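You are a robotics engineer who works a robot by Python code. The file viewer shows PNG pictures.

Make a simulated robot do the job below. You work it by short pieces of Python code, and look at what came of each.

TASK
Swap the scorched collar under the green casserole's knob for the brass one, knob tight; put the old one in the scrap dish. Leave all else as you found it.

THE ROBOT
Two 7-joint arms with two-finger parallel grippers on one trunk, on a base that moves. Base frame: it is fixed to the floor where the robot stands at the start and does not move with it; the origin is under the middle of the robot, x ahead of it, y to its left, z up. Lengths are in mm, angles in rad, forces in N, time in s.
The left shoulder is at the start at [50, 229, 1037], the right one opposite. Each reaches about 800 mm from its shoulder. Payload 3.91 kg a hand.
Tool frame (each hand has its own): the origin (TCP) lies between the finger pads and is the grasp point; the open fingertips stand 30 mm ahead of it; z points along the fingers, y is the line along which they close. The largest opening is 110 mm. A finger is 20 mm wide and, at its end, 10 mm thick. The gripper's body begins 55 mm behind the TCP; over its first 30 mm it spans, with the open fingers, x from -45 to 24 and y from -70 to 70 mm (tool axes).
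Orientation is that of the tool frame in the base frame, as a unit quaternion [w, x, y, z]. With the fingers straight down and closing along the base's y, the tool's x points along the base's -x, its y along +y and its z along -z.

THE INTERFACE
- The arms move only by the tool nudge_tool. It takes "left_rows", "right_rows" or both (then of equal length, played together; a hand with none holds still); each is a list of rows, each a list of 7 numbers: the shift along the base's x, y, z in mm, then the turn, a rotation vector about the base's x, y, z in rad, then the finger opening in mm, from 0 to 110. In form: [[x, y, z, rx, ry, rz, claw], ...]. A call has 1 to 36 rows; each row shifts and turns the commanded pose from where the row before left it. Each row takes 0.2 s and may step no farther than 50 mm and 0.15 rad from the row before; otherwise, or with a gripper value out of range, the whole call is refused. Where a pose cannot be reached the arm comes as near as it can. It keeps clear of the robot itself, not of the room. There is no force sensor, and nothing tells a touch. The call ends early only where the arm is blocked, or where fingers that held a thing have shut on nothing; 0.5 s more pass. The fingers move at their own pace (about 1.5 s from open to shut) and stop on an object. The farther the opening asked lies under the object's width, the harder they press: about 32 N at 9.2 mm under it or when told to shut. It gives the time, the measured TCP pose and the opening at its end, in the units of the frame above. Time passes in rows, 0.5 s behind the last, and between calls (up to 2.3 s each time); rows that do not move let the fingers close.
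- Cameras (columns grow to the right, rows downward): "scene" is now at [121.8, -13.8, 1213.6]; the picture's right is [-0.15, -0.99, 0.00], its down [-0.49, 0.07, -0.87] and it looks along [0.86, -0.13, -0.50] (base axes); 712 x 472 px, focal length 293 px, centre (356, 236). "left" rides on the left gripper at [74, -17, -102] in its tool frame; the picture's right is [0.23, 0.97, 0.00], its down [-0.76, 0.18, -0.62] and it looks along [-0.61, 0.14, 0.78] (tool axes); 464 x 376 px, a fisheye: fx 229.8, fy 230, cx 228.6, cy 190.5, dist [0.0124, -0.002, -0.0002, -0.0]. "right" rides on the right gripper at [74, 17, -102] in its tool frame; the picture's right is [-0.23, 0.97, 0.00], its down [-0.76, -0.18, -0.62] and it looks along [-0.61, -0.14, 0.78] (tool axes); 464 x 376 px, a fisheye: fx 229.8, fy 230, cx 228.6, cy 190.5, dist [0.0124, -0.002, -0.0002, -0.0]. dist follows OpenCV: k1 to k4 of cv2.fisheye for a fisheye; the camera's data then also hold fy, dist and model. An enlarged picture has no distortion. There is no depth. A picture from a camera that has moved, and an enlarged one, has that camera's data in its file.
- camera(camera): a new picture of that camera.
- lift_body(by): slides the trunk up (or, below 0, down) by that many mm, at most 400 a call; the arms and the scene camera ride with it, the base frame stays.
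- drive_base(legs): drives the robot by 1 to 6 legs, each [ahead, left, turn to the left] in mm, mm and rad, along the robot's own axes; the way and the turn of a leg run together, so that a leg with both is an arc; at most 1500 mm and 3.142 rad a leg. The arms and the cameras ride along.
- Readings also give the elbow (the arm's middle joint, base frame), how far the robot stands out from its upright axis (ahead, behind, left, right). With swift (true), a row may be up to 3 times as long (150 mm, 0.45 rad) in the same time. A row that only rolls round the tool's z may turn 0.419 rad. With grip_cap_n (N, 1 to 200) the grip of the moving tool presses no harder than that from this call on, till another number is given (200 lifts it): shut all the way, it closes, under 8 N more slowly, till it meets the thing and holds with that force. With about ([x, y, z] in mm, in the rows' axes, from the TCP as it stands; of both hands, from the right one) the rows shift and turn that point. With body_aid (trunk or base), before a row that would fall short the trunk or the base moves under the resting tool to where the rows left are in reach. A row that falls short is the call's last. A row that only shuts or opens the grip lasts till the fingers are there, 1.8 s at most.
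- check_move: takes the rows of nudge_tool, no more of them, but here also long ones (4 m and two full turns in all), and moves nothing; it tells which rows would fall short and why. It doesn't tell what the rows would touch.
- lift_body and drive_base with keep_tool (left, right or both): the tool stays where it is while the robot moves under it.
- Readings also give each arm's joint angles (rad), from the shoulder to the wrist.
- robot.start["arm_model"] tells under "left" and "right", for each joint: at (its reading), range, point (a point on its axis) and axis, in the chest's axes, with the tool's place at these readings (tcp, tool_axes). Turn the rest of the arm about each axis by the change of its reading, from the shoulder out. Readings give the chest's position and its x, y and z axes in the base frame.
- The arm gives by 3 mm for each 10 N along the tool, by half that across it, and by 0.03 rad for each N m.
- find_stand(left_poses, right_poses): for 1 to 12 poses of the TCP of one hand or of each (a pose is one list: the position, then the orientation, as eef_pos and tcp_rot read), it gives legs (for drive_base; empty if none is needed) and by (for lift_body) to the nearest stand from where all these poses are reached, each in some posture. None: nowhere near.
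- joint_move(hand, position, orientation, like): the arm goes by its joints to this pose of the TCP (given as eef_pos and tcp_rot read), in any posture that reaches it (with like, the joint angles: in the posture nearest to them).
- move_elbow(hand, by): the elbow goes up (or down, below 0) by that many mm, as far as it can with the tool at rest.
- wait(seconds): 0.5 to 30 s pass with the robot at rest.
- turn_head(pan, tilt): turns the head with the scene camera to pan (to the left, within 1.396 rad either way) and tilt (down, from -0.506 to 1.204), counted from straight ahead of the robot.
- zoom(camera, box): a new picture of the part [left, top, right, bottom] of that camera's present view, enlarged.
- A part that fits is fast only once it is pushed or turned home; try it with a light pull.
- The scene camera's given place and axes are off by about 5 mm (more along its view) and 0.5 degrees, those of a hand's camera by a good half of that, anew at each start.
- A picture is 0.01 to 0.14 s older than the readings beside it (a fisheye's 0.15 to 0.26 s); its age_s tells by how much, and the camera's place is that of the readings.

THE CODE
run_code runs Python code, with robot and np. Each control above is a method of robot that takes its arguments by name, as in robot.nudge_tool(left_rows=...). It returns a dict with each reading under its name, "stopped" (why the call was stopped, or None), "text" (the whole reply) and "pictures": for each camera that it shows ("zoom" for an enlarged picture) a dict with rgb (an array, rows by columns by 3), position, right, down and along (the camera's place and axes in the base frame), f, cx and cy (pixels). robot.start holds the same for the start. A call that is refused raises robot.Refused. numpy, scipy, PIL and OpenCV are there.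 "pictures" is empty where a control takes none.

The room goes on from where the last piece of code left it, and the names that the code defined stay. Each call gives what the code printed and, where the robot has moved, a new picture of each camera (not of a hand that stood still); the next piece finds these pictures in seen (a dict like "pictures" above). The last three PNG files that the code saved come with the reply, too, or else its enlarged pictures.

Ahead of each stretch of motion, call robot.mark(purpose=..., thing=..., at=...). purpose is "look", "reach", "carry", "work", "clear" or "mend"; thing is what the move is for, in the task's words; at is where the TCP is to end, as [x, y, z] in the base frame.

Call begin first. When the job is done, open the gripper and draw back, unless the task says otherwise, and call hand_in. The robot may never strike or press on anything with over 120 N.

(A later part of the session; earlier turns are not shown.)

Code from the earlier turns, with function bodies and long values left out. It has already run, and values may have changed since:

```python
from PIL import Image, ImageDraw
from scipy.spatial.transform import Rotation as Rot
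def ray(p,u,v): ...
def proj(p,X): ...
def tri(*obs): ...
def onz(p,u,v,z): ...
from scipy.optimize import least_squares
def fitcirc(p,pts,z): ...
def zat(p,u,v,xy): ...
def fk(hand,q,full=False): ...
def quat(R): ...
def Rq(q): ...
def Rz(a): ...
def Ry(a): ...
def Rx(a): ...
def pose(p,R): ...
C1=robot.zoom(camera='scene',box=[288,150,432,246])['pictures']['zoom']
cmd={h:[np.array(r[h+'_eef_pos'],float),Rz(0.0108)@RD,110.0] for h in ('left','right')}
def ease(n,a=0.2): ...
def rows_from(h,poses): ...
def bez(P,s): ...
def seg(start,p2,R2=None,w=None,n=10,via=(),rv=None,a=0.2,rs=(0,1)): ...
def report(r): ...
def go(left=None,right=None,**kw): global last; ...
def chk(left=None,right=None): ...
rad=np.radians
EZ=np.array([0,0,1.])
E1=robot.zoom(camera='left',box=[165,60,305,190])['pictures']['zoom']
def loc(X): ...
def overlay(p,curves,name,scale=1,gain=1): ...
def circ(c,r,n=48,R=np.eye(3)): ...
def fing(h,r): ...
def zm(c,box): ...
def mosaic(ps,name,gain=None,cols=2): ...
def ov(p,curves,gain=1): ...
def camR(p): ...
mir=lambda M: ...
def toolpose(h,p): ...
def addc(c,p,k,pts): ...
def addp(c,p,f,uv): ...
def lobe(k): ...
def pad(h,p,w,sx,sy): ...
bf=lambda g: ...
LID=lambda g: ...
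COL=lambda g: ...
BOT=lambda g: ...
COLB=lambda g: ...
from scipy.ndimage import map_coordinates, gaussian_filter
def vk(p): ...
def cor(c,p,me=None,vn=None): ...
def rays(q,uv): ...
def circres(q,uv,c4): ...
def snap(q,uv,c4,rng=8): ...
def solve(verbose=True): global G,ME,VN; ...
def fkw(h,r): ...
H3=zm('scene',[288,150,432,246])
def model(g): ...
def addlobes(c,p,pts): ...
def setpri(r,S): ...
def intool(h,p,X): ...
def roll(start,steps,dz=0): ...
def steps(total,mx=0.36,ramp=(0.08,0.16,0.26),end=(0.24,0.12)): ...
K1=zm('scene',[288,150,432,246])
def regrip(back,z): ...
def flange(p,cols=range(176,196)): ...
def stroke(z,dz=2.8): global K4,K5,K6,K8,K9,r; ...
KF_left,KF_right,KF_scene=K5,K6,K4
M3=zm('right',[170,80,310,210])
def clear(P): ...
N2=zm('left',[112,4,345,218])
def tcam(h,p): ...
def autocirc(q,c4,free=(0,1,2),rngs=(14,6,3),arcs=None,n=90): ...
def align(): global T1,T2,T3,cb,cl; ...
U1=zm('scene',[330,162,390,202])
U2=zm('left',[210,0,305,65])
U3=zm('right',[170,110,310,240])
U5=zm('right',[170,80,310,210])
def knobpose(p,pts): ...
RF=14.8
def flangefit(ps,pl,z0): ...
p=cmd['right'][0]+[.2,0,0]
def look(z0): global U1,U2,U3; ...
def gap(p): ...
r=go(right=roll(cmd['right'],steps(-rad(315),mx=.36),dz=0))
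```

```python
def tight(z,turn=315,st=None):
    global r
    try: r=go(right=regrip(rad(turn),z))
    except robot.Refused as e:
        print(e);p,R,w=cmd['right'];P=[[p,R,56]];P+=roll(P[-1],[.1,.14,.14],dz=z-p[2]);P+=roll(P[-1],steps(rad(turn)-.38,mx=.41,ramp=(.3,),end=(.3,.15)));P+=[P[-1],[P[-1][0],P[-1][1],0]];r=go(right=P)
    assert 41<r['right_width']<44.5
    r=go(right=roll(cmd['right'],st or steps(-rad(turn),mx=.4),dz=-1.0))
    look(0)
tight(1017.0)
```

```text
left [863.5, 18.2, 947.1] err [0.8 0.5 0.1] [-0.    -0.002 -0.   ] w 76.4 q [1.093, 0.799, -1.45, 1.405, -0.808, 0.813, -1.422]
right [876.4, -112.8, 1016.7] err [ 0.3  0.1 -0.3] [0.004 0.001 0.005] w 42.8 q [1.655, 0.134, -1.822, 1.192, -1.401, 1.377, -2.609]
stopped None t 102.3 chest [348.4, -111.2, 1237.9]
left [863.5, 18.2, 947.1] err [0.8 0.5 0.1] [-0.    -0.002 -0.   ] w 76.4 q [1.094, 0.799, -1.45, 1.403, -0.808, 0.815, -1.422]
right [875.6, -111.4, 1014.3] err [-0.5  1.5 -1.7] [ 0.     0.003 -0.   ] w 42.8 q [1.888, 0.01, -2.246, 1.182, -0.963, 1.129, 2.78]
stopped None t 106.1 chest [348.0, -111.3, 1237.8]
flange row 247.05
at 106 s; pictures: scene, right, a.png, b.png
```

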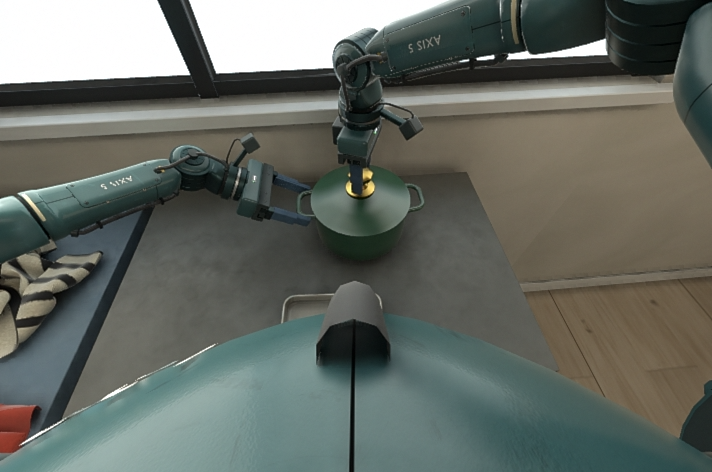

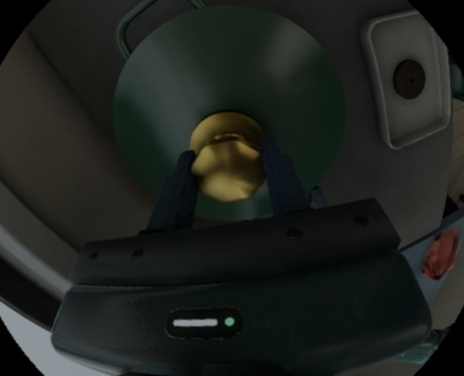

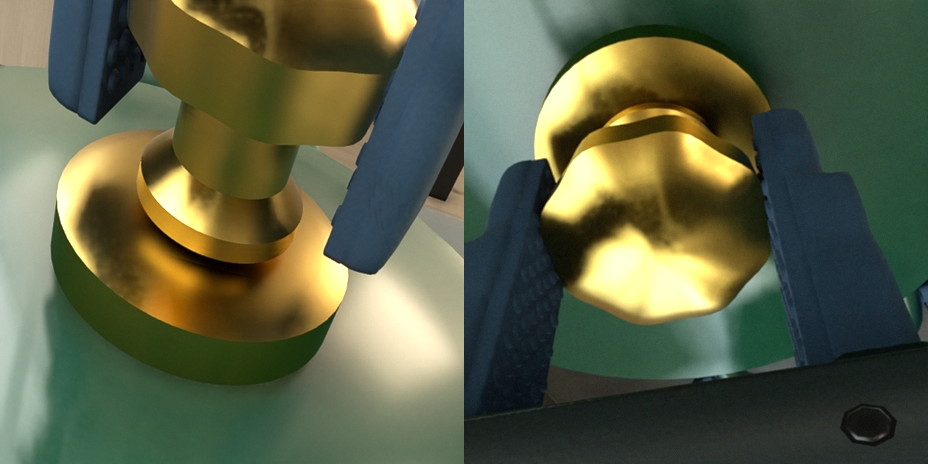

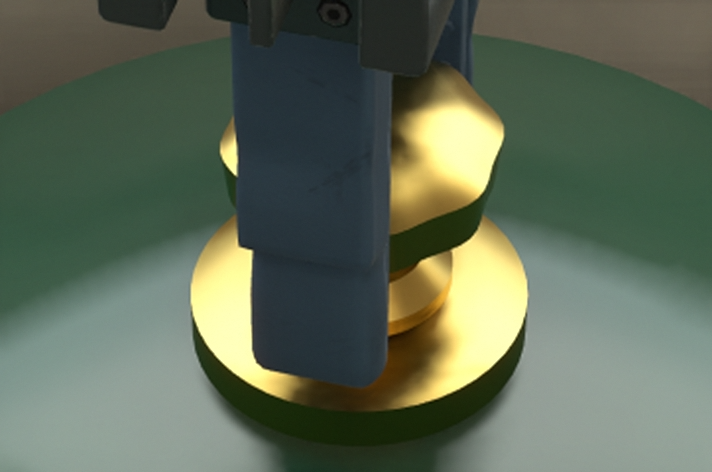

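```python
tight(1016.0);Ua,Ub=U2,U3
e=Rot.from_matrix(Rq(r['right_tcp_rot'])@cmd['right'][1].T).as_rotvec()[2]
if abs(e)<.012 and r['right_width']<43.2 and not r['stopped']:
    tight(1015.0)
mosaic([Ua,U2,Ub,U3],'a.png',[1.4,1.4,2.5,2.5])
```

```text
left [863.4, 18.3, 947.1] err [0.7 0.6 0.1] [-0.    -0.002 -0.   ] w 76.4 q [1.094, 0.799, -1.452, 1.403, -0.808, 0.815, -1.422]
right [876.2, -113.3, 1014.7] err [ 0.1 -0.4 -1.3] [0.001 0.002 0.003] w 42.8 q [1.646, 0.133, -1.815, 1.185, -1.408, 1.381, -2.611]
stopped None t 111.1 chest [348.1, -111.1, 1237.7]
left [863.4, 18.3, 947.1] err [0.7 0.6 0.1] [-0.    -0.002 -0.   ] w 76.4 q [1.096, 0.801, -1.452, 1.407, -0.81, 0.813, -1.419]
right [875.4, -113.1, 1013.0] err [-0.7 -0.2 -2. ] [ 0.003 -0.    -0.002] w 42.8 q [1.89, 0.01, -2.25, 1.185, -0.962, 1.122, 2.78]
stopped None t 114.9 chest [347.4, -110.8, 1238.4]
flange row 249.5
left [863.4, 18.3, 947.2] err [0.7 0.6 0.2] [-0.    -0.002 -0.   ] w 76.2 q [1.093, 0.799, -1.45, 1.405, -0.808, 0.813, -1.422]
right [874.9, -113.3, 1013.3] err [-1.2 -0.4 -1.7] [ 0.005 -0.003  0.005] w 42.8 q [1.644, 0.136, -1.813, 1.194, -1.415, 1.379, -2.608]
stopped None t 119.9 chest [347.9, -110.5, 1240.3]
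left [863.4, 18.3, 947.2] err [0.7 0.6 0.2] [ 0.001 -0.003  0.   ] w 76.2 q [1.096, 0.801, -1.452, 1.407, -0.81, 0.815, -1.419]
right [875.8, -112.3, 1012.8] err [-0.3  0.6 -1.2] [ 0.     0.003 -0.002] w 42.8 q [1.883, 0.014, -2.241, 1.183, -0.976, 1.131, 2.786]
stopped None t 123.7 chest [347.5, -110.2, 1237.9]
flange row 236.7
at 124 s; pictures: scene, b.png, a.png
```

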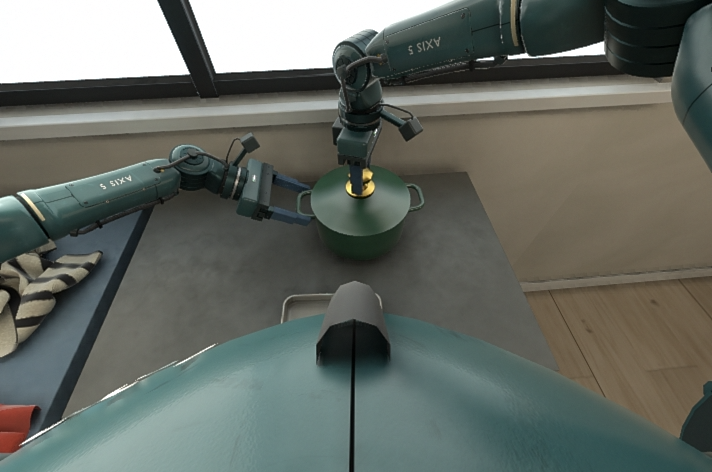

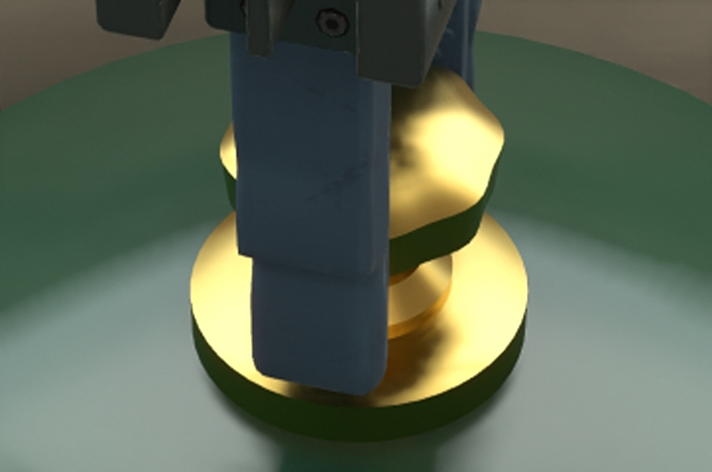

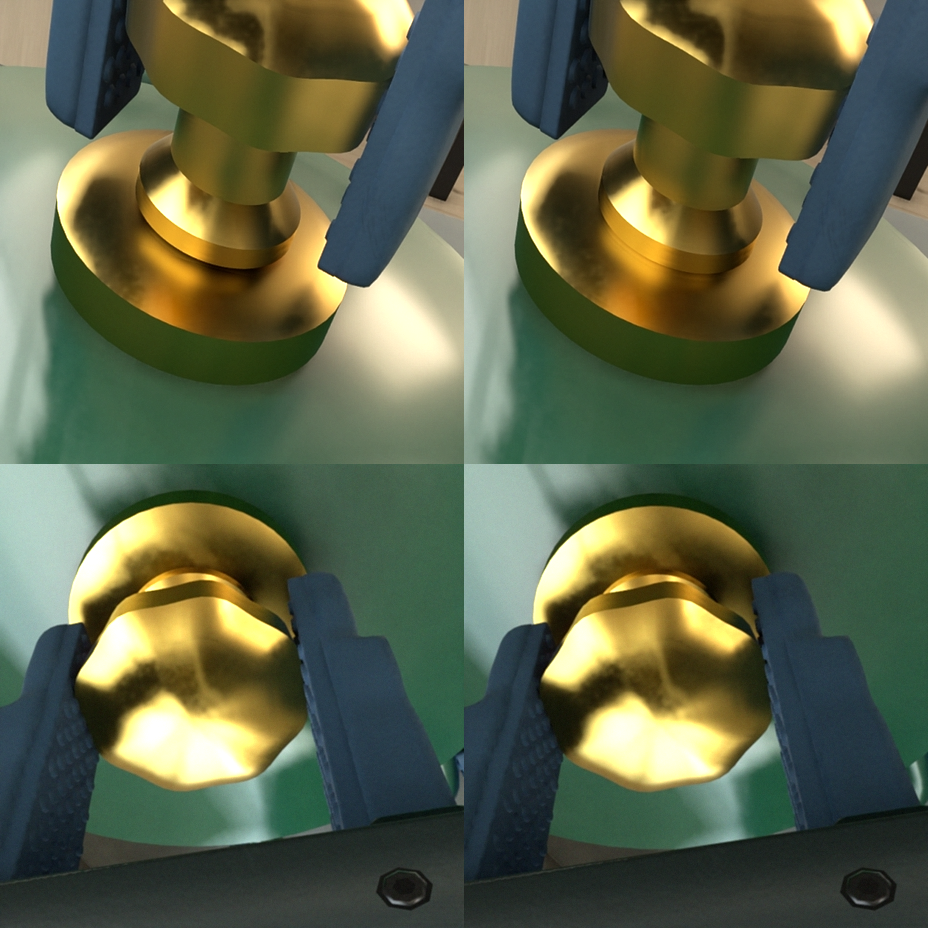

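```python
r=go(right=regrip(rad(315),1014.3));W0=zm('right',[170,110,310,240])
def lag(r):
    return (Rot.from_matrix(Rq(r['right_tcp_rot'])@cmd['right'][1].T).as_rotvec()[2]+Rot.from_matrix(fkw('right',r)[1]@cmd['right'][1].T).as_rotvec()[2])/2
w0=r['right_width'];print('lag0',lag(r))
turned=0
def more(st):
    global r,turned
    r=go(right=roll(cmd['right'],[-x for x in st],dz=-sum(st)/6.28));turned+=sum(st);print('turned',np.degrees(turned).round(),'lag',lag(r).round(4),'w',r['right_width'])
more([.1,.18,.22,.22,.22,.2,.16,.12,.1])
look(0);mosaic([U2,U1,W0,U3],'a.png',[1.4,1,2.5,2.5])
```

```text
left [863.4, 18.3, 947.2] err [0.7 0.6 0.2] [-0.    -0.003  0.004] w 76.2 q [1.096, 0.801, -1.452, 1.407, -0.81, 0.815, -1.419]
right [875.3, -112.2, 1011.9] err [-0.8  0.7 -2.4] [ 0.002 -0.001  0.003] w 42.8 q [1.637, 0.134, -1.801, 1.189, -1.424, 1.389, -2.608]
stopped None t 128.8 chest [347.7, -110.0, 1237.6]
lag0 0.004214883583651966
left [863.4, 18.3, 947.2] err [0.7 0.6 0.2] [-0.    -0.003  0.004] w 76.2 q [1.094, 0.801, -1.45, 1.407, -0.808, 0.815, -1.421]
right [875.4, -111.8, 1011.7] err [-0.7  1.1 -2.4] [ 0.001 -0.003 -0.001] w 42.8 q [1.681, 0.122, -1.878, 1.189, -1.356, 1.34, -1.091]
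stopped None t 131.0 chest [347.7, -109.7, 1238.1]
turned 87.0 lag -0.0007 w 42.8
flange row 233.3
at 131 s; pictures: scene, right, b.png, a.png
```

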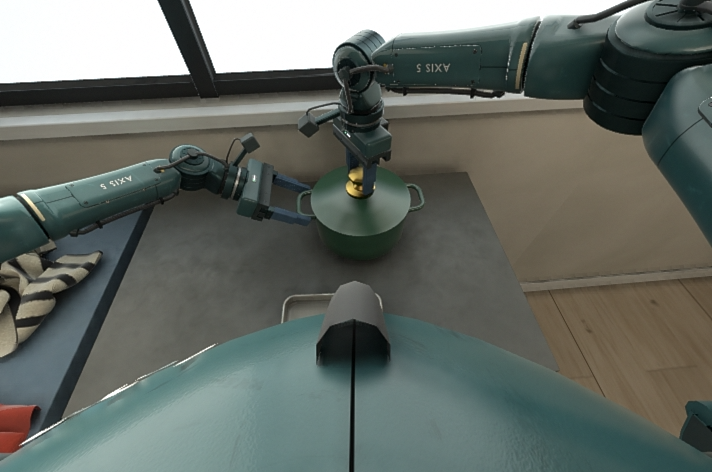

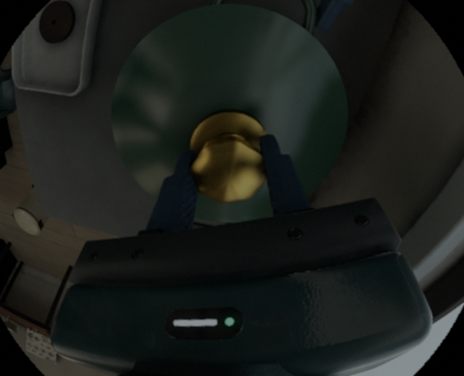

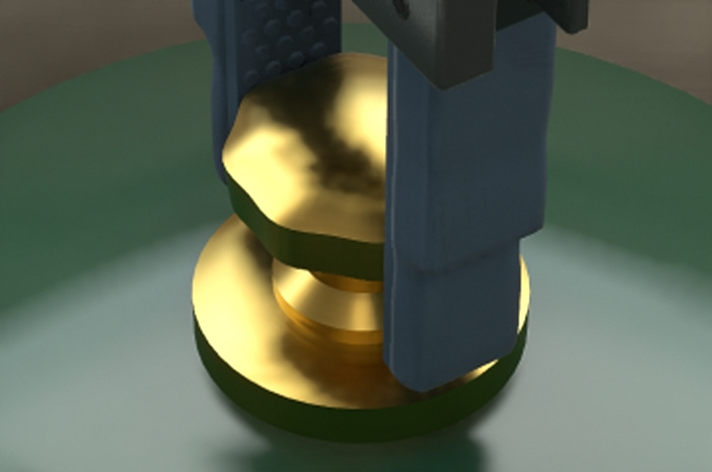

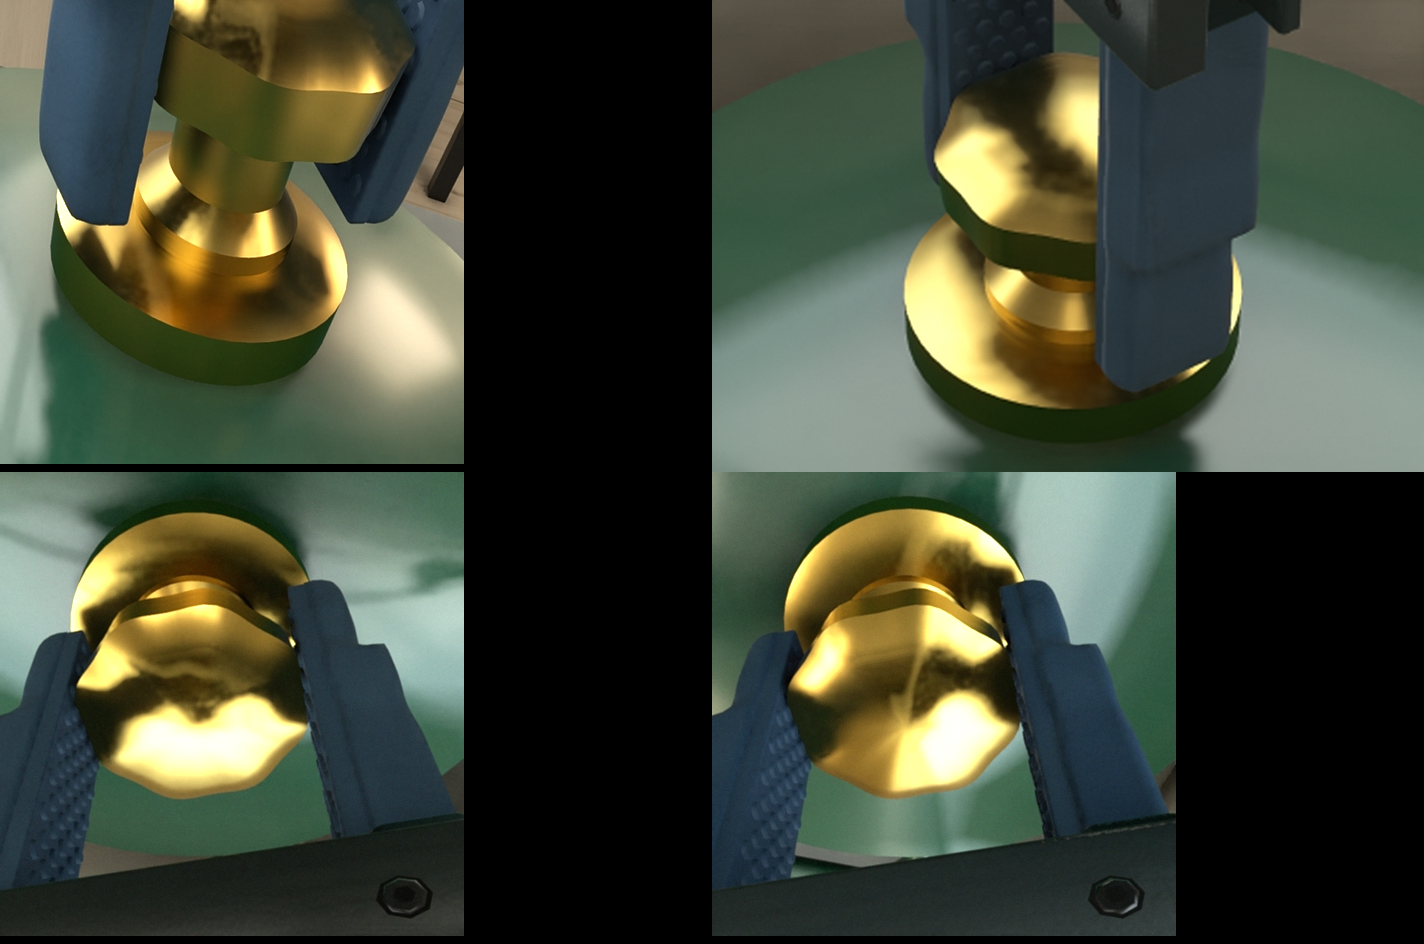

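```python
while turned<rad(300):
    more([.13,.13])
    if r['stopped'] or lag(r)>0.012 or abs(r['right_width']-w0)>0.25: break
look(0);mosaic([U2,U1,W0,U3],'a.png',[1.4,1,2.5,2.5])
```

```text
left [863.4, 18.3, 947.2] err [0.7 0.6 0.2] [-0.    -0.003  0.004] w 76.2 q [1.094, 0.801, -1.45, 1.407, -0.808, 0.813, -1.421]
right [875.5, -111.8, 1011.6] err [-0.6  1.1 -2.4] [ 0.    -0.003  0.004] w 42.8 q [1.686, 0.12, -1.887, 1.189, -1.347, 1.335, -0.836]
stopped None t 131.8 chest [348.2, -110.1, 1238.5]
turned 102.0 lag 0.0038 w 42.8
left [863.4, 18.3, 947.2] err [0.7 0.6 0.2] [-0.    -0.003  0.004] w 76.2 q [1.094, 0.801, -1.45, 1.407, -0.808, 0.815, -1.421]
right [875.6, -111.8, 1011.6] err [-0.5  1.1 -2.4] [ 0.  0. -0.] w 42.8 q [1.693, 0.117, -1.899, 1.187, -1.337, 1.328, -0.574]
stopped None t 132.6 chest [348.1, -110.4, 1238.5]
turned 117.0 lag -0.0007 w 42.8
left [863.4, 18.3, 947.2] err [0.7 0.6 0.2] [-0.    -0.003  0.004] w 76.2 q [1.093, 0.799, -1.45, 1.405, -0.808, 0.815, -1.422]
right [875.7, -111.8, 1011.6] err [-0.4  1.1 -2.3] [-0.    -0.003  0.002] w 42.8 q [1.71, 0.108, -1.93, 1.185, -1.307, 1.309, -0.325]
stopped None t 133.3 chest [347.0, -111.5, 1238.6]
turned 132.0 lag 0.0038 w 42.8
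left [863.4, 18.3, 947.2] err [0.7 0.6 0.2] [-0.    -0.003  0.004] w 76.2 q [1.093, 0.799, -1.45, 1.405, -0.808, 0.815, -1.422]
right [875.8, -111.8, 1011.5] err [-0.3  1.1 -2.4] [-0.001 -0.003  0.001] w 42.8 q [1.717, 0.106, -1.943, 1.185, -1.295, 1.3, -0.065]
stopped None t 134.0 chest [347.0, -111.4, 1238.6]
turned 147.0 lag 0.0016 w 42.8
left [863.4, 18.3, 947.2] err [0.7 0.6 0.2] [-0.    -0.003  0.004] w 76.2 q [1.093, 0.799, -1.45, 1.403, -0.808, 0.815, -1.422]
right [875.8, -111.9, 1011.5] err [-0.3  1.  -2.4] [ 0.002 -0.004 -0.004] w 42.8 q [1.724, 0.103, -1.958, 1.185, -1.281, 1.292, 0.195]
stopped None t 134.7 chest [346.9, -111.2, 1238.6]
turned 162.0 lag -0.0024 w 42.8
left [863.4, 18.3, 947.2] err [0.7 0.6 0.2] [-0.    -0.003  0.004] w 76.2 q [1.093, 0.799, -1.45, 1.405, -0.808, 0.813, -1.422]
right [876.7, -113.7, 1011.8] err [ 0.6 -0.8 -2. ] [-0.001 -0.002  0.002] w 42.8 q [1.733, 0.099, -1.972, 1.185, -1.267, 1.283, 0.45]
stopped None t 135.4 chest [347.1, -111.2, 1238.6]
turned 176.0 lag 0.0021 w 42.8
left [863.4, 18.3, 947.2] err [0.7 0.6 0.2] [-0.    -0.003  0.004] w 76.2 q [1.094, 0.801, -1.45, 1.407, -0.808, 0.813, -1.421]
right [876.6, -113.8, 1011.8] err [ 0.5 -0.9 -2. ] [ 0.    -0.002  0.003] w 42.8 q [1.758, 0.091, -2.011, 1.187, -1.229, 1.26, 0.7]
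stopped None t 136.1 chest [347.7, -110.0, 1237.3]
turned 191.0 lag 0.0038 w 42.8
left [863.4, 18.3, 947.2] err [0.7 0.6 0.2] [-0.    -0.003  0.004] w 76.2 q [1.094, 0.801, -1.45, 1.405, -0.808, 0.815, -1.422]
right [876.3, -113.6, 1011.7] err [ 0.2 -0.7 -2. ] [-0.006 -0.002  0.012] w 42.8 q [1.766, 0.084, -2.028, 1.185, -1.211, 1.251, 0.949]
stopped None t 136.9 chest [347.3, -110.1, 1237.3]
turned 206.0 lag 0.0119 w 42.8
left [863.4, 18.4, 947.2] err [0.7 0.7 0.2] [-0.    -0.003  0.004] w 76.2 q [1.094, 0.801, -1.45, 1.405, -0.808, 0.815, -1.421]
right [875.1, -112.2, 1010.8] err [-1.   0.7 -2.9] [-0.002 -0.004  0.012] w 42.4 q [1.778, 0.08, -2.047, 1.192, -1.194, 1.237, 1.21]
stopped None t 137.7 chest [347.3, -110.0, 1237.3]
turned 221.0 lag 0.0117 w 42.4
flange row 263.65
at 138 s; pictures: scene, right, b.png, a.png
```

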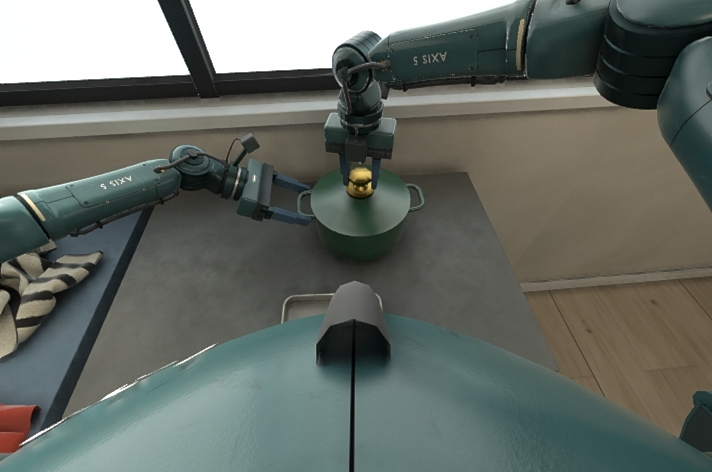

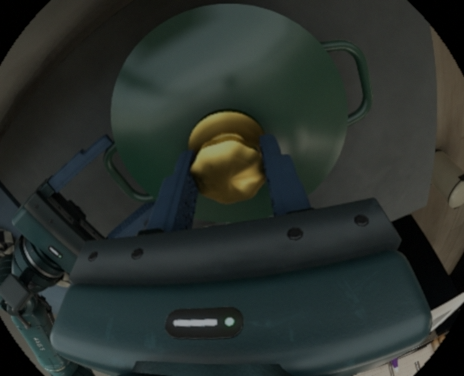

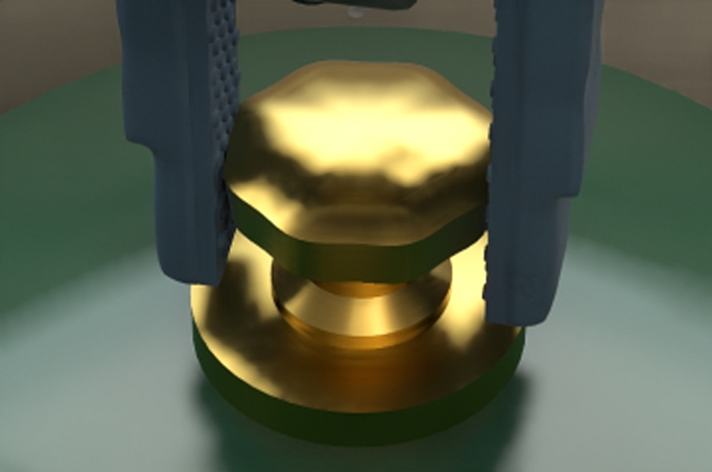

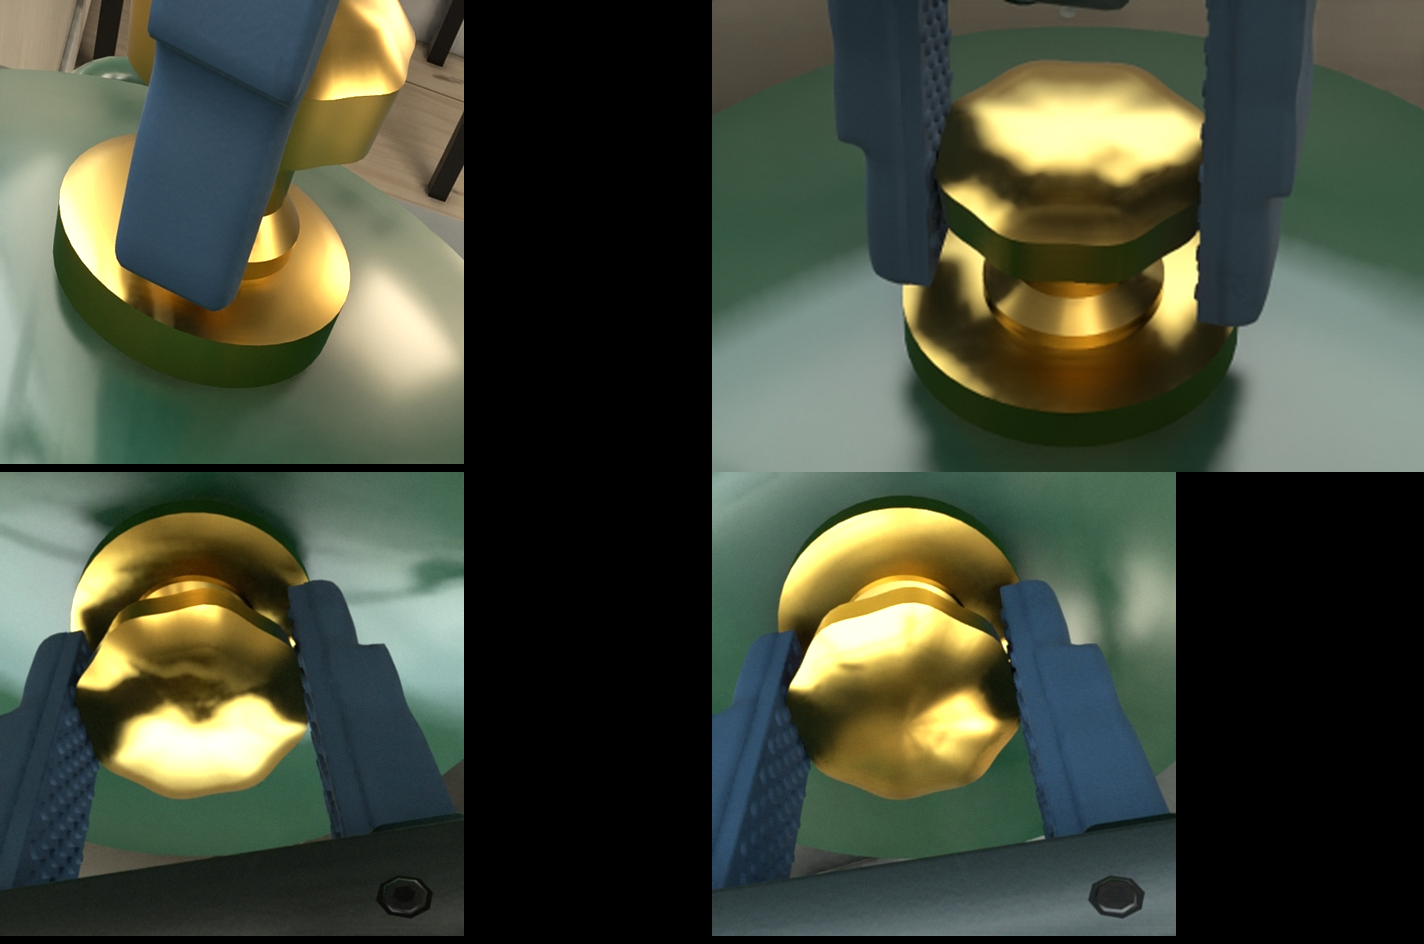

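```python
X0=zm('scene',[288,150,432,246]);X0l=zm('left',[170,90,330,170])
for i in range(3):
    more([.06,.06])
    if r['stopped'] or lag(r)>0.028 or r['right_width']>43.2: break
look(0);mosaic([U2,U1,W0,U3],'a.png',[1.4,1,2.5,2.5])
X1=zm('scene',[288,150,432,246]);X1l=zm('left',[170,90,330,170]);mosaic([X0,X0l,X1,X1l],'b.png',[1,2,1,2])
```

```text
left [863.4, 18.4, 947.2] err [0.7 0.7 0.2] [-0.    -0.003  0.004] w 76.3 q [1.094, 0.801, -1.45, 1.405, -0.808, 0.815, -1.421]
right [875.2, -112.3, 1010.7] err [-0.9  0.6 -3. ] [-0.004 -0.001  0.011] w 42.2 q [1.782, 0.079, -2.056, 1.19, -1.183, 1.232, 1.325]
stopped None t 138.4 chest [347.4, -110.1, 1237.3]
turned 228.0 lag 0.0105 w 42.2
left [863.4, 18.4, 947.3] err [0.7 0.7 0.3] [-0.    -0.003  0.004] w 76.3 q [1.094, 0.801, -1.45, 1.405, -0.808, 0.815, -1.421]
right [874.7, -111.8, 1010.7] err [-1.4  1.1 -2.9] [-0.002 -0.001  0.009] w 42.1 q [1.789, 0.075, -2.066, 1.192, -1.175, 1.227, 1.447]
stopped None t 139.2 chest [347.4, -110.1, 1237.3]
turned 235.0 lag 0.0089 w 42.1
left [863.4, 18.4, 947.3] err [0.7 0.7 0.3] [-0.    -0.003  0.004] w 76.3 q [1.094, 0.801, -1.45, 1.407, -0.808, 0.815, -1.421]
right [875.3, -112.0, 1010.7] err [-0.8  0.9 -2.9] [0.    0.    0.013] w 42.1 q [1.792, 0.072, -2.075, 1.189, -1.164, 1.222, 1.557]
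stopped None t 139.9 chest [347.4, -110.1, 1237.3]
turned 242.0 lag 0.0133 w 42.1
flange row 261.0
at 140 s; pictures: scene, right, a.png, b.png
```

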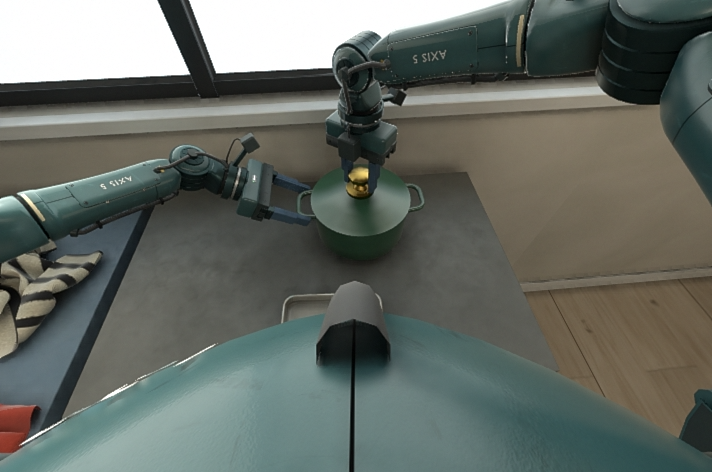

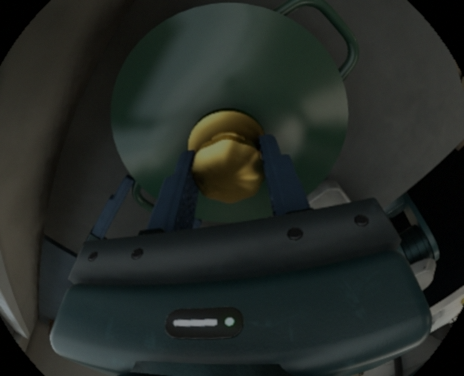

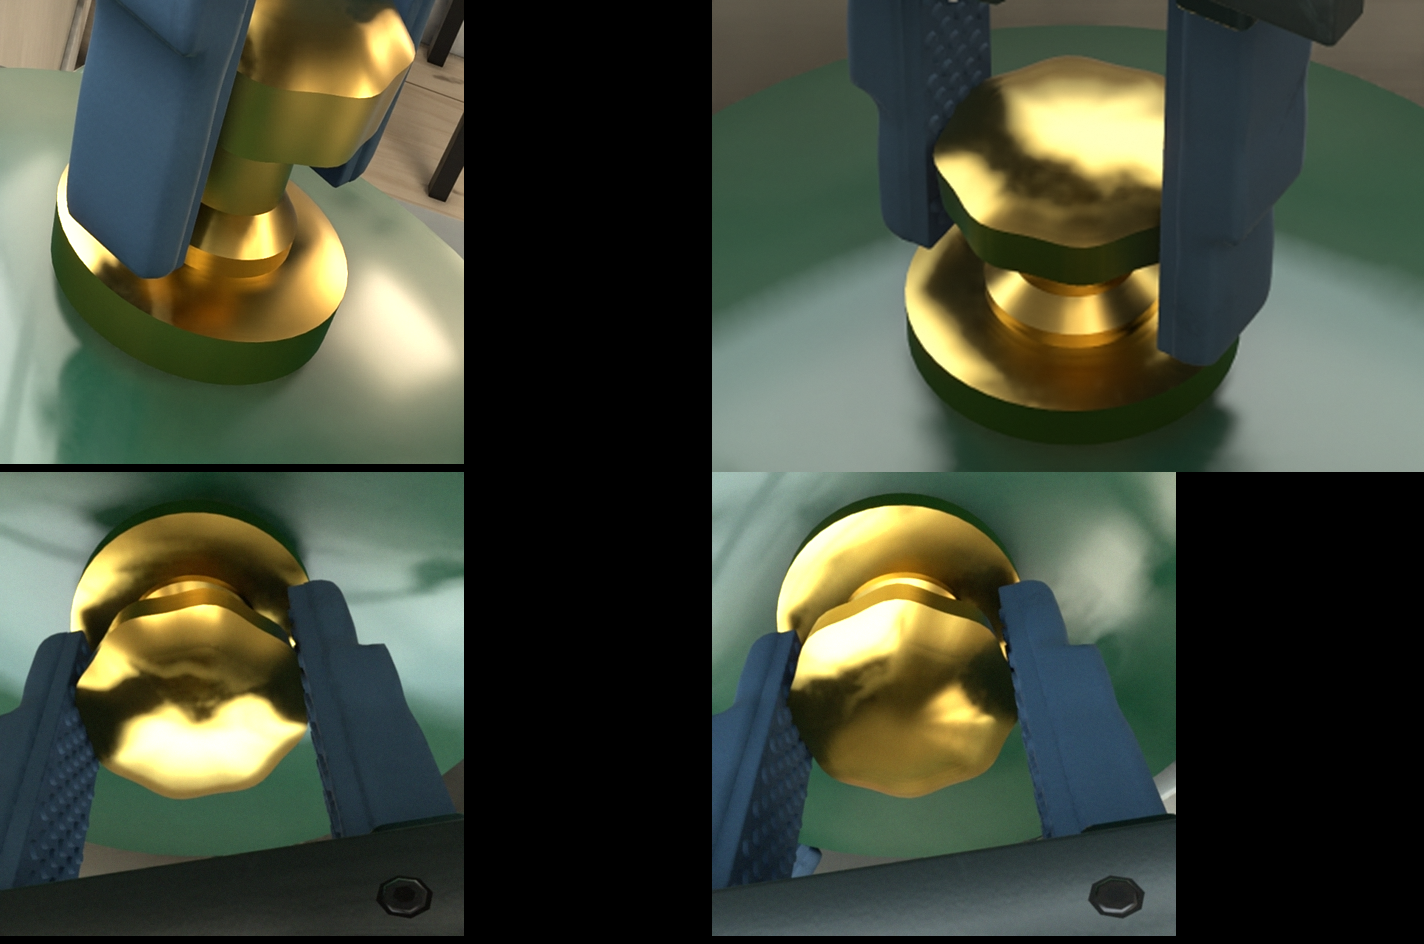

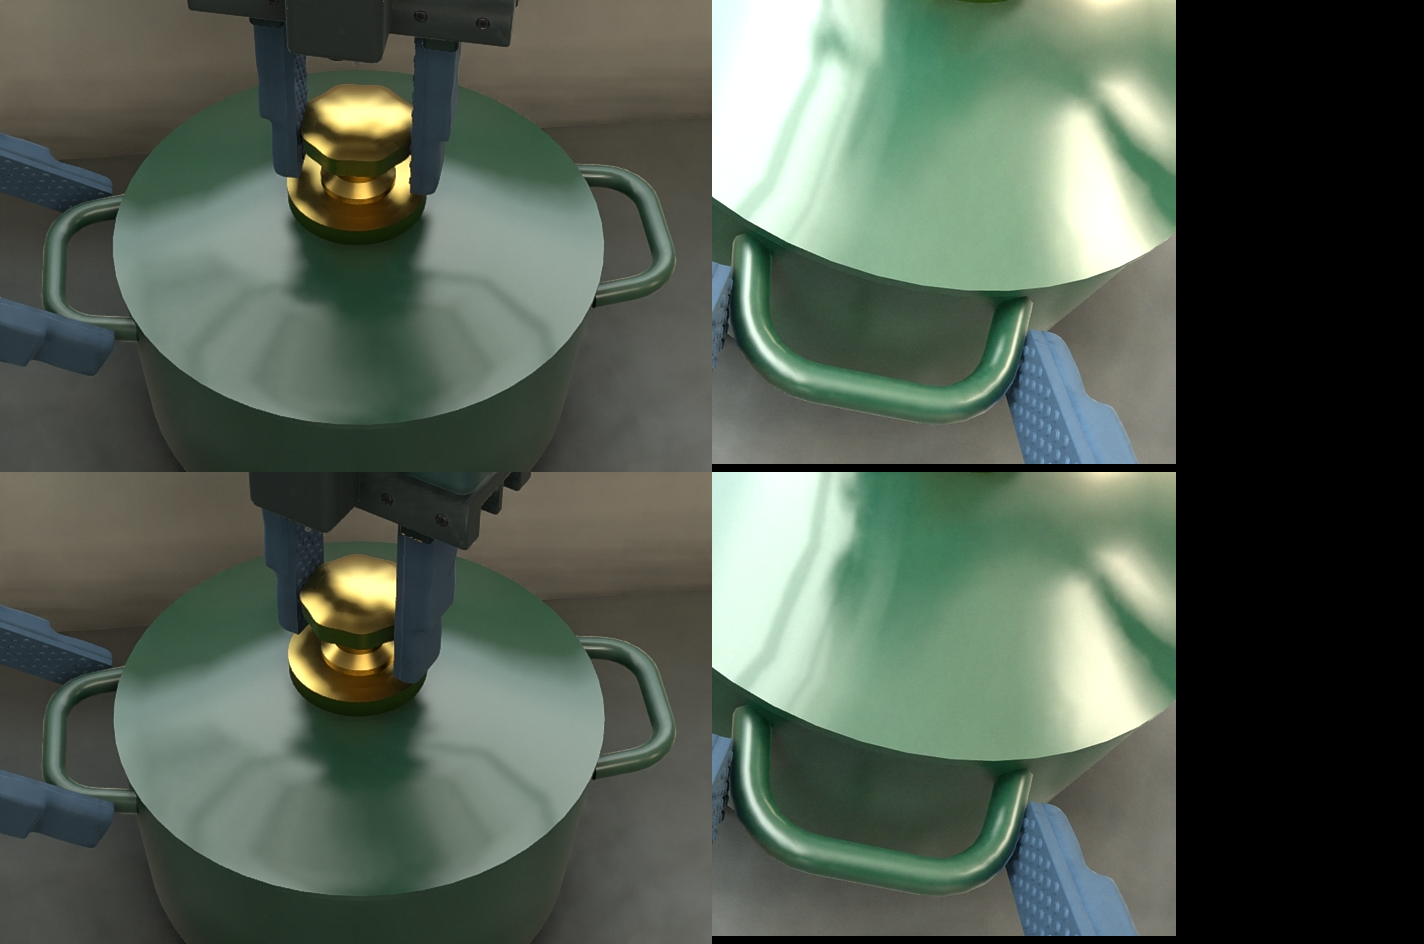

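```python
def rimprof(c,p,a0,a1):
    q=cor(c,p);c4=np.array([876,-112.5,G['zl'],G['rl']]);a=rad(np.arange(a0,a1,.25))
    im=gaussian_filter(np.sqrt(p['rgb'].astype(float)).sum(2),.8)
    for rng in (12,4,3):
        X=np.stack([c4[0]+c4[3]*np.cos(a),c4[1]+c4[3]*np.sin(a),0*a+c4[2]],1);uv=proj(q,X);ok=(uv>8).all(1)&(uv[:,0]<p['rgb'].shape[1]-8)&(uv[:,1]<p['rgb'].shape[0]-8)
        uv=snap(q,uv[ok],c4,rng)
        s=least_squares(lambda x:circres(q,uv,[x[0],x[1],c4[2],x[2]])[0],c4[[0,1,3]],loss='cauchy',f_scale=.2);c4[[0,1,3]]=s.x
    return a[ok],np.clip(s.fun,-.3,.3),c4
im=Image.new('RGB',(1000,600),'white');d=ImageDraw.Draw(im)
for k,(n,p) in enumerate([('E1',E1),('X0',X0l),('X1',X1l)]):
    a,e,c4=rimprof('left',p,55,140)
    sp={N:np.mean(e*np.exp(1j*N*a)) for N in range(20,100)};N=max(sp,key=lambda n:abs(sp[n]))
    print(n,c4,N,{M:(round(abs(sp[M]),3),round(np.degrees(np.angle(sp[M]))/M,2)) for M in (32,40,48,56,64)})
    d.line([((np.degrees(x)-55)*11.5,100+200*k-y*300) for x,y in zip(a,e)],fill='black')
im.save('a.png')
```

```text
E1 [ 876.313 -112.252  947.827  100.39 ] 56 {32: (np.float64(0.002), np.float64(4.54)), 40: (np.float64(0.003), np.float64(-0.01)), 48: (np.float64(0.003), np.float64(2.67)), 56: (np.float64(0.025), np.float64(-0.64)), 64: (np.float64(0.003), np.float64(2.62))}
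X0 [ 876.61  -114.048  947.827  102.018] 56 {32: (np.float64(0.001), np.float64(-4.84)), 40: (np.float64(0.002), np.float64(2.43)), 48: (np.float64(0.008), np.float64(-3.09)), 56: (np.float64(0.029), np.float64(3.12)), 64: (np.float64(0.006), np.float64(1.73))}
X1 [ 877.239 -114.511  947.827  102.156] 56 {32: (np.float64(0.005), np.float64(1.66)), 40: (np.float64(0.001), np.float64(3.62)), 48: (np.float64(0.007), np.float64(2.64)), 56: (np.float64(0.026), np.float64(1.1)), 64: (np.float64(0.006), np.float64(-0.37))}
at 140 s; pictures: a.png
```

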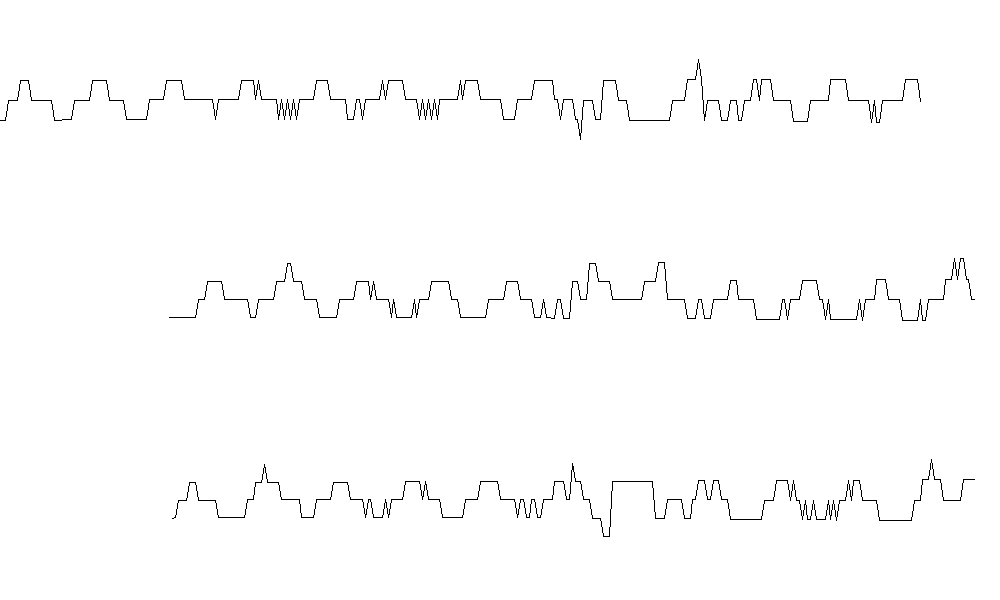

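```python
def phase(c,p,a0,a1):
    a,e,c4=rimprof(c,p,a0,a1);s=np.mean(e*np.exp(56j*a));return round(float(np.degrees(np.angle(s))/56),2),round(float(abs(s)),3)
print('lid phase: start',phase('scene',C1,110,250),phase('scene',H3,110,250),'after 135',phase('scene',K1,110,250),'knob off',phase('left',N2,-200,0),phase('left',T2,-200,0),'221',phase('scene',X0,110,250),'242',phase('scene',X1,110,250))
zN=cmd['right'][0][2]-.4
p,R,w=cmd['right']
P=[[p-EZ*z,R,0] for z in (2.5,5,6.5)];P+=roll(P[-1],[-.03,-.03,-.03]);turned+=.09
robot.mark(purpose='work',thing="green casserole's knob",at=[float(x) for x in p])
r=go(right=P);print('lag',lag(r))
look(0);mosaic([U2,U1,W0,U3],'a.png',[1.4,1,2.5,2.5])
X2=zm('scene',[288,150,432,246]);X2l=zm('left',[170,90,330,170]);print(phase('left',X2l,55,140),phase('scene',X2,110,250));mosaic([X1,X1l,X2,X2l],'b.png',[1,2,1,2])
```

```text
lid phase: start (-0.11, 0.027) (-0.38, 0.021) after 135 (-0.13, 0.021) knob off (2.14, 0.026) (1.93, 0.021) 221 (2.53, 0.029) 242 (1.1, 0.031)
left [861.6, 19.0, 947.3] err [-1.1  1.3  0.3] [ 0.002 -0.005  0.003] w 76.2 q [1.094, 0.799, -1.452, 1.405, -0.81, 0.813, -1.421]
right [875.5, -112.0, 1010.6] err [-0.6  0.9  3.5] [-0.002 -0.006  0.03 ] w 42.2 q [1.794, 0.07, -2.08, 1.187, -1.161, 1.216, 1.63]
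stopped None t 141.4 chest [346.2, -109.5, 1237.4]
lag 0.02913948449160329
flange row 259.9
(0.61, 0.026) (0.9, 0.027)
at 141 s; pictures: scene, right, a.png, b.png
```

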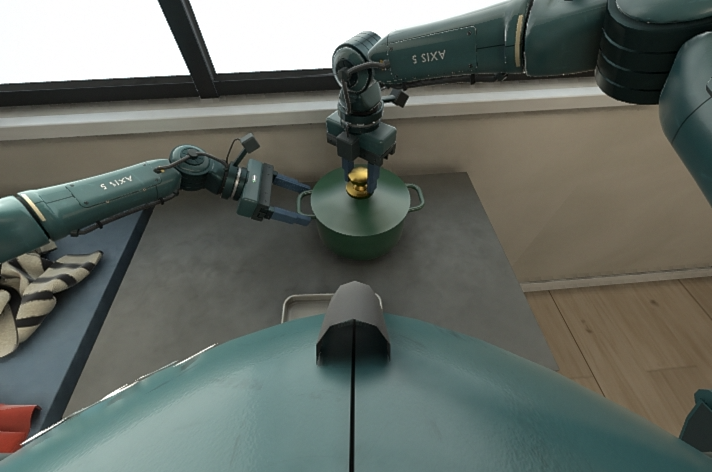

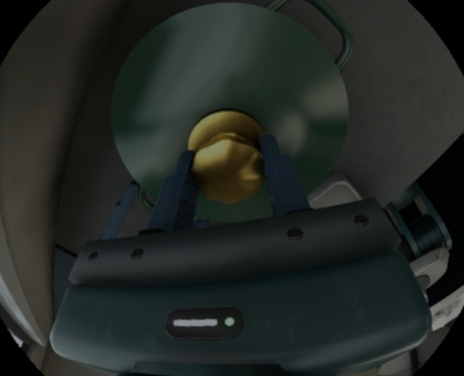

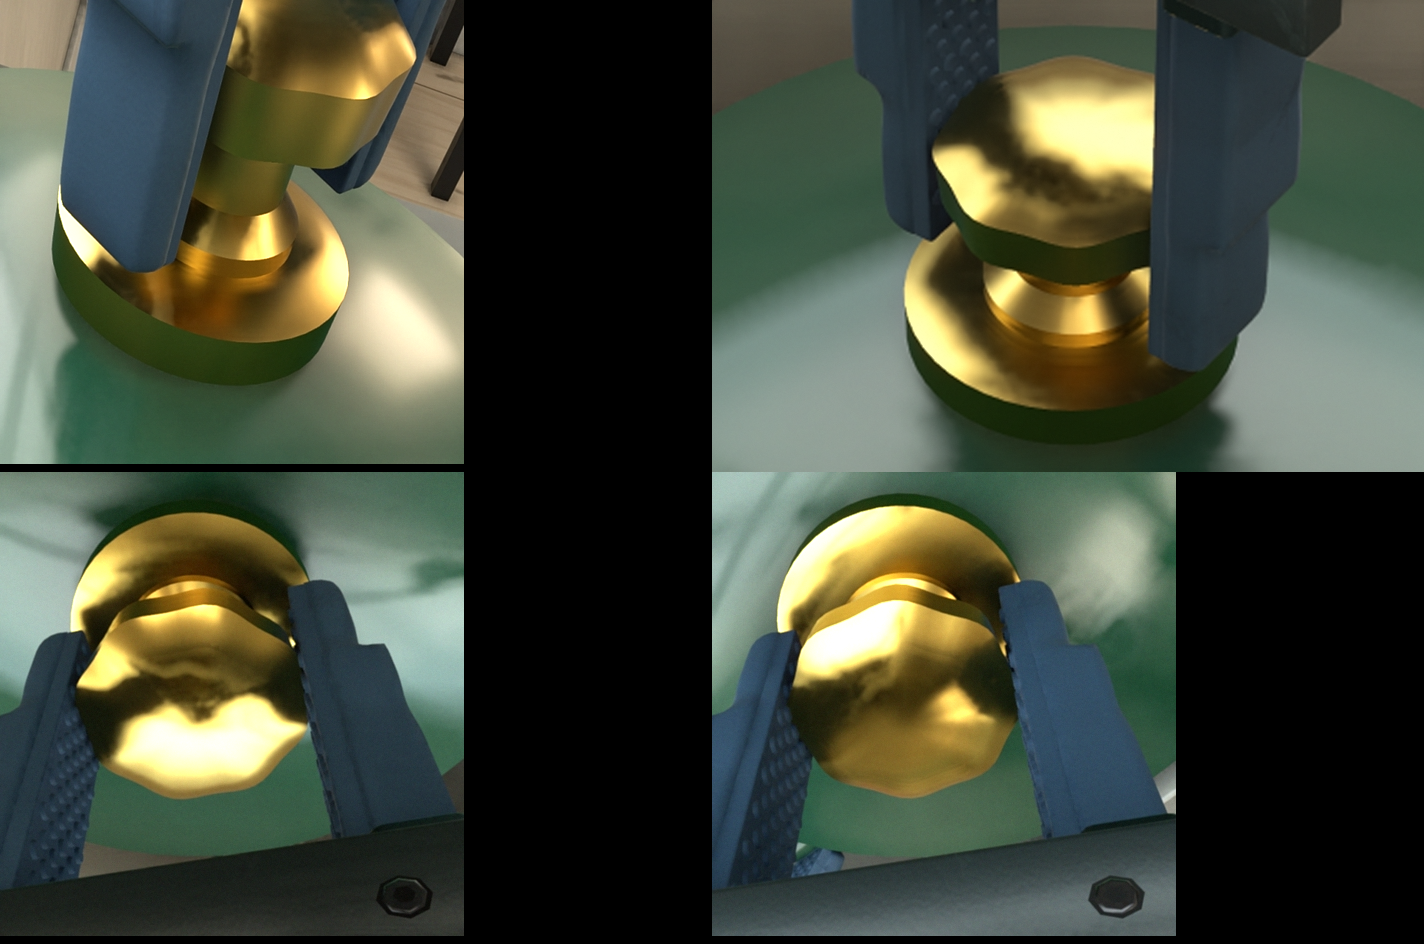

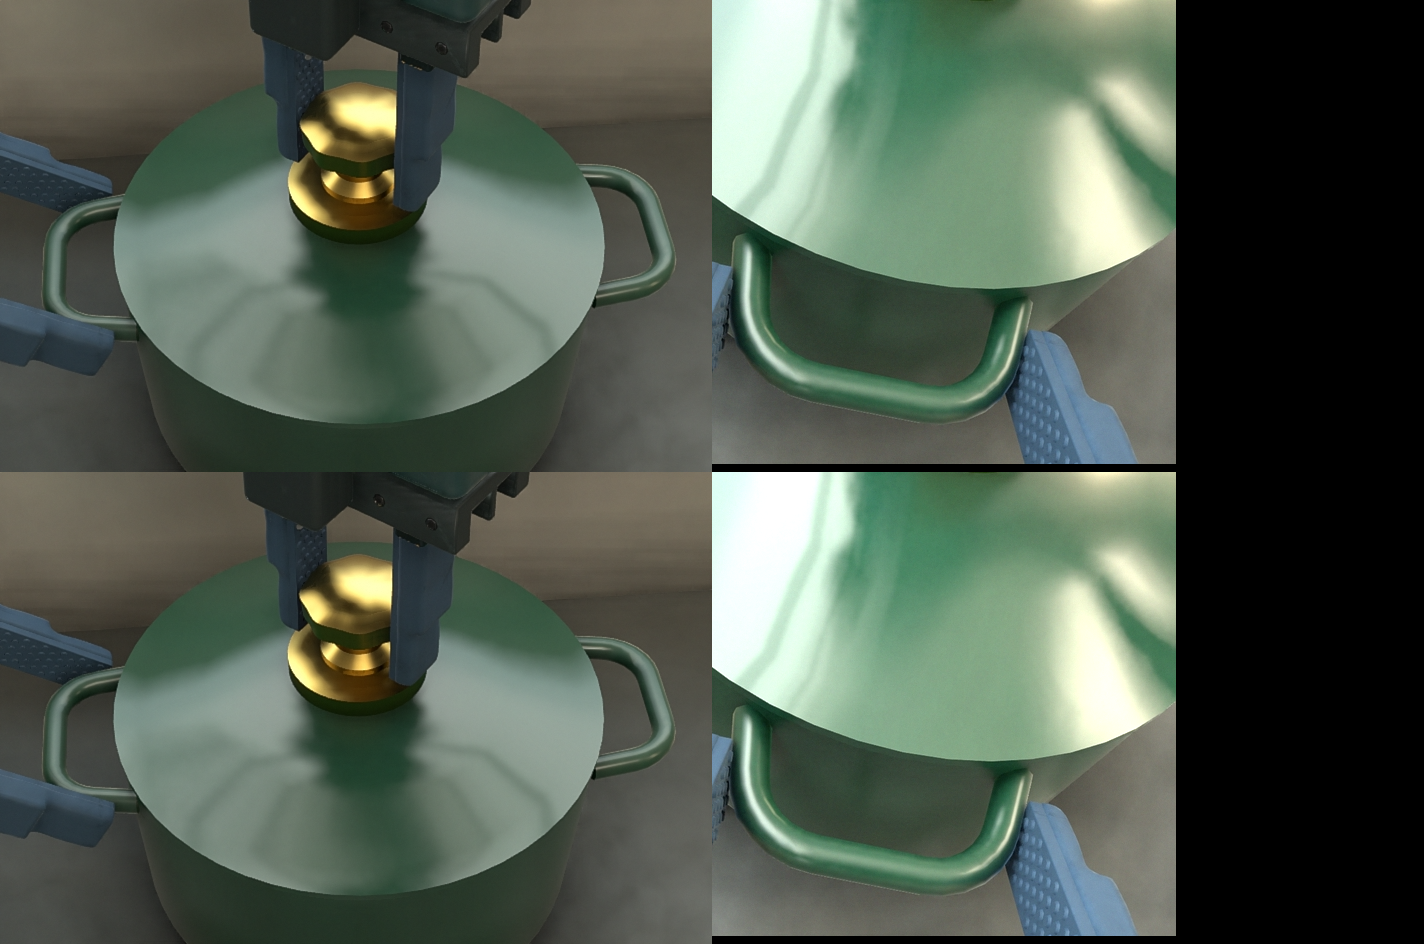

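```python
UT=U3
p,R,w=cmd['right']
P=[[np.array([p[0],p[1],z]),Rz(a)@R,0] for z,a in ((p[2]+3,.012),(zN,.022),(zN+3,.025),(zN+5.5,.025),(zN+7,.025))]
robot.mark(purpose='work',thing="green casserole's knob",at=[float(x) for x in P[-1][0]])
r=go(right=P);print('lag',lag(r))
look(0);Y0r=U3;Y0s=U1;rY0=r
Y0=zm('scene',[288,150,432,246]);Y0l=zm('left',[170,90,330,170]);mosaic([U2,U1,UT,U3],'a.png',[1.4,1,2.5,2.5]);mosaic([X2,X2l,Y0,Y0l],'b.png',[1,2,1,2])
print(phase('left',Y0l,55,140),phase('scene',Y0,110,250))
```

```text
left [861.7, 19.1, 947.2] err [-1.   1.4  0.2] [-0.002 -0.003  0.002] w 76.2 q [1.093, 0.805, -1.449, 1.41, -0.806, 0.812, -1.424]
right [875.4, -112.4, 1013.0] err [-0.7  0.5 -7.2] [-0.001  0.003  0.001] w 42.2 q [1.798, 0.073, -2.077, 1.189, -1.155, 1.222, 1.63]
stopped None t 142.9 chest [347.9, -110.2, 1236.7]
lag 0.0008838335080689424
flange row 250.2
(0.48, 0.026) (0.86, 0.02)
at 143 s; pictures: scene, a.png, b.png
```

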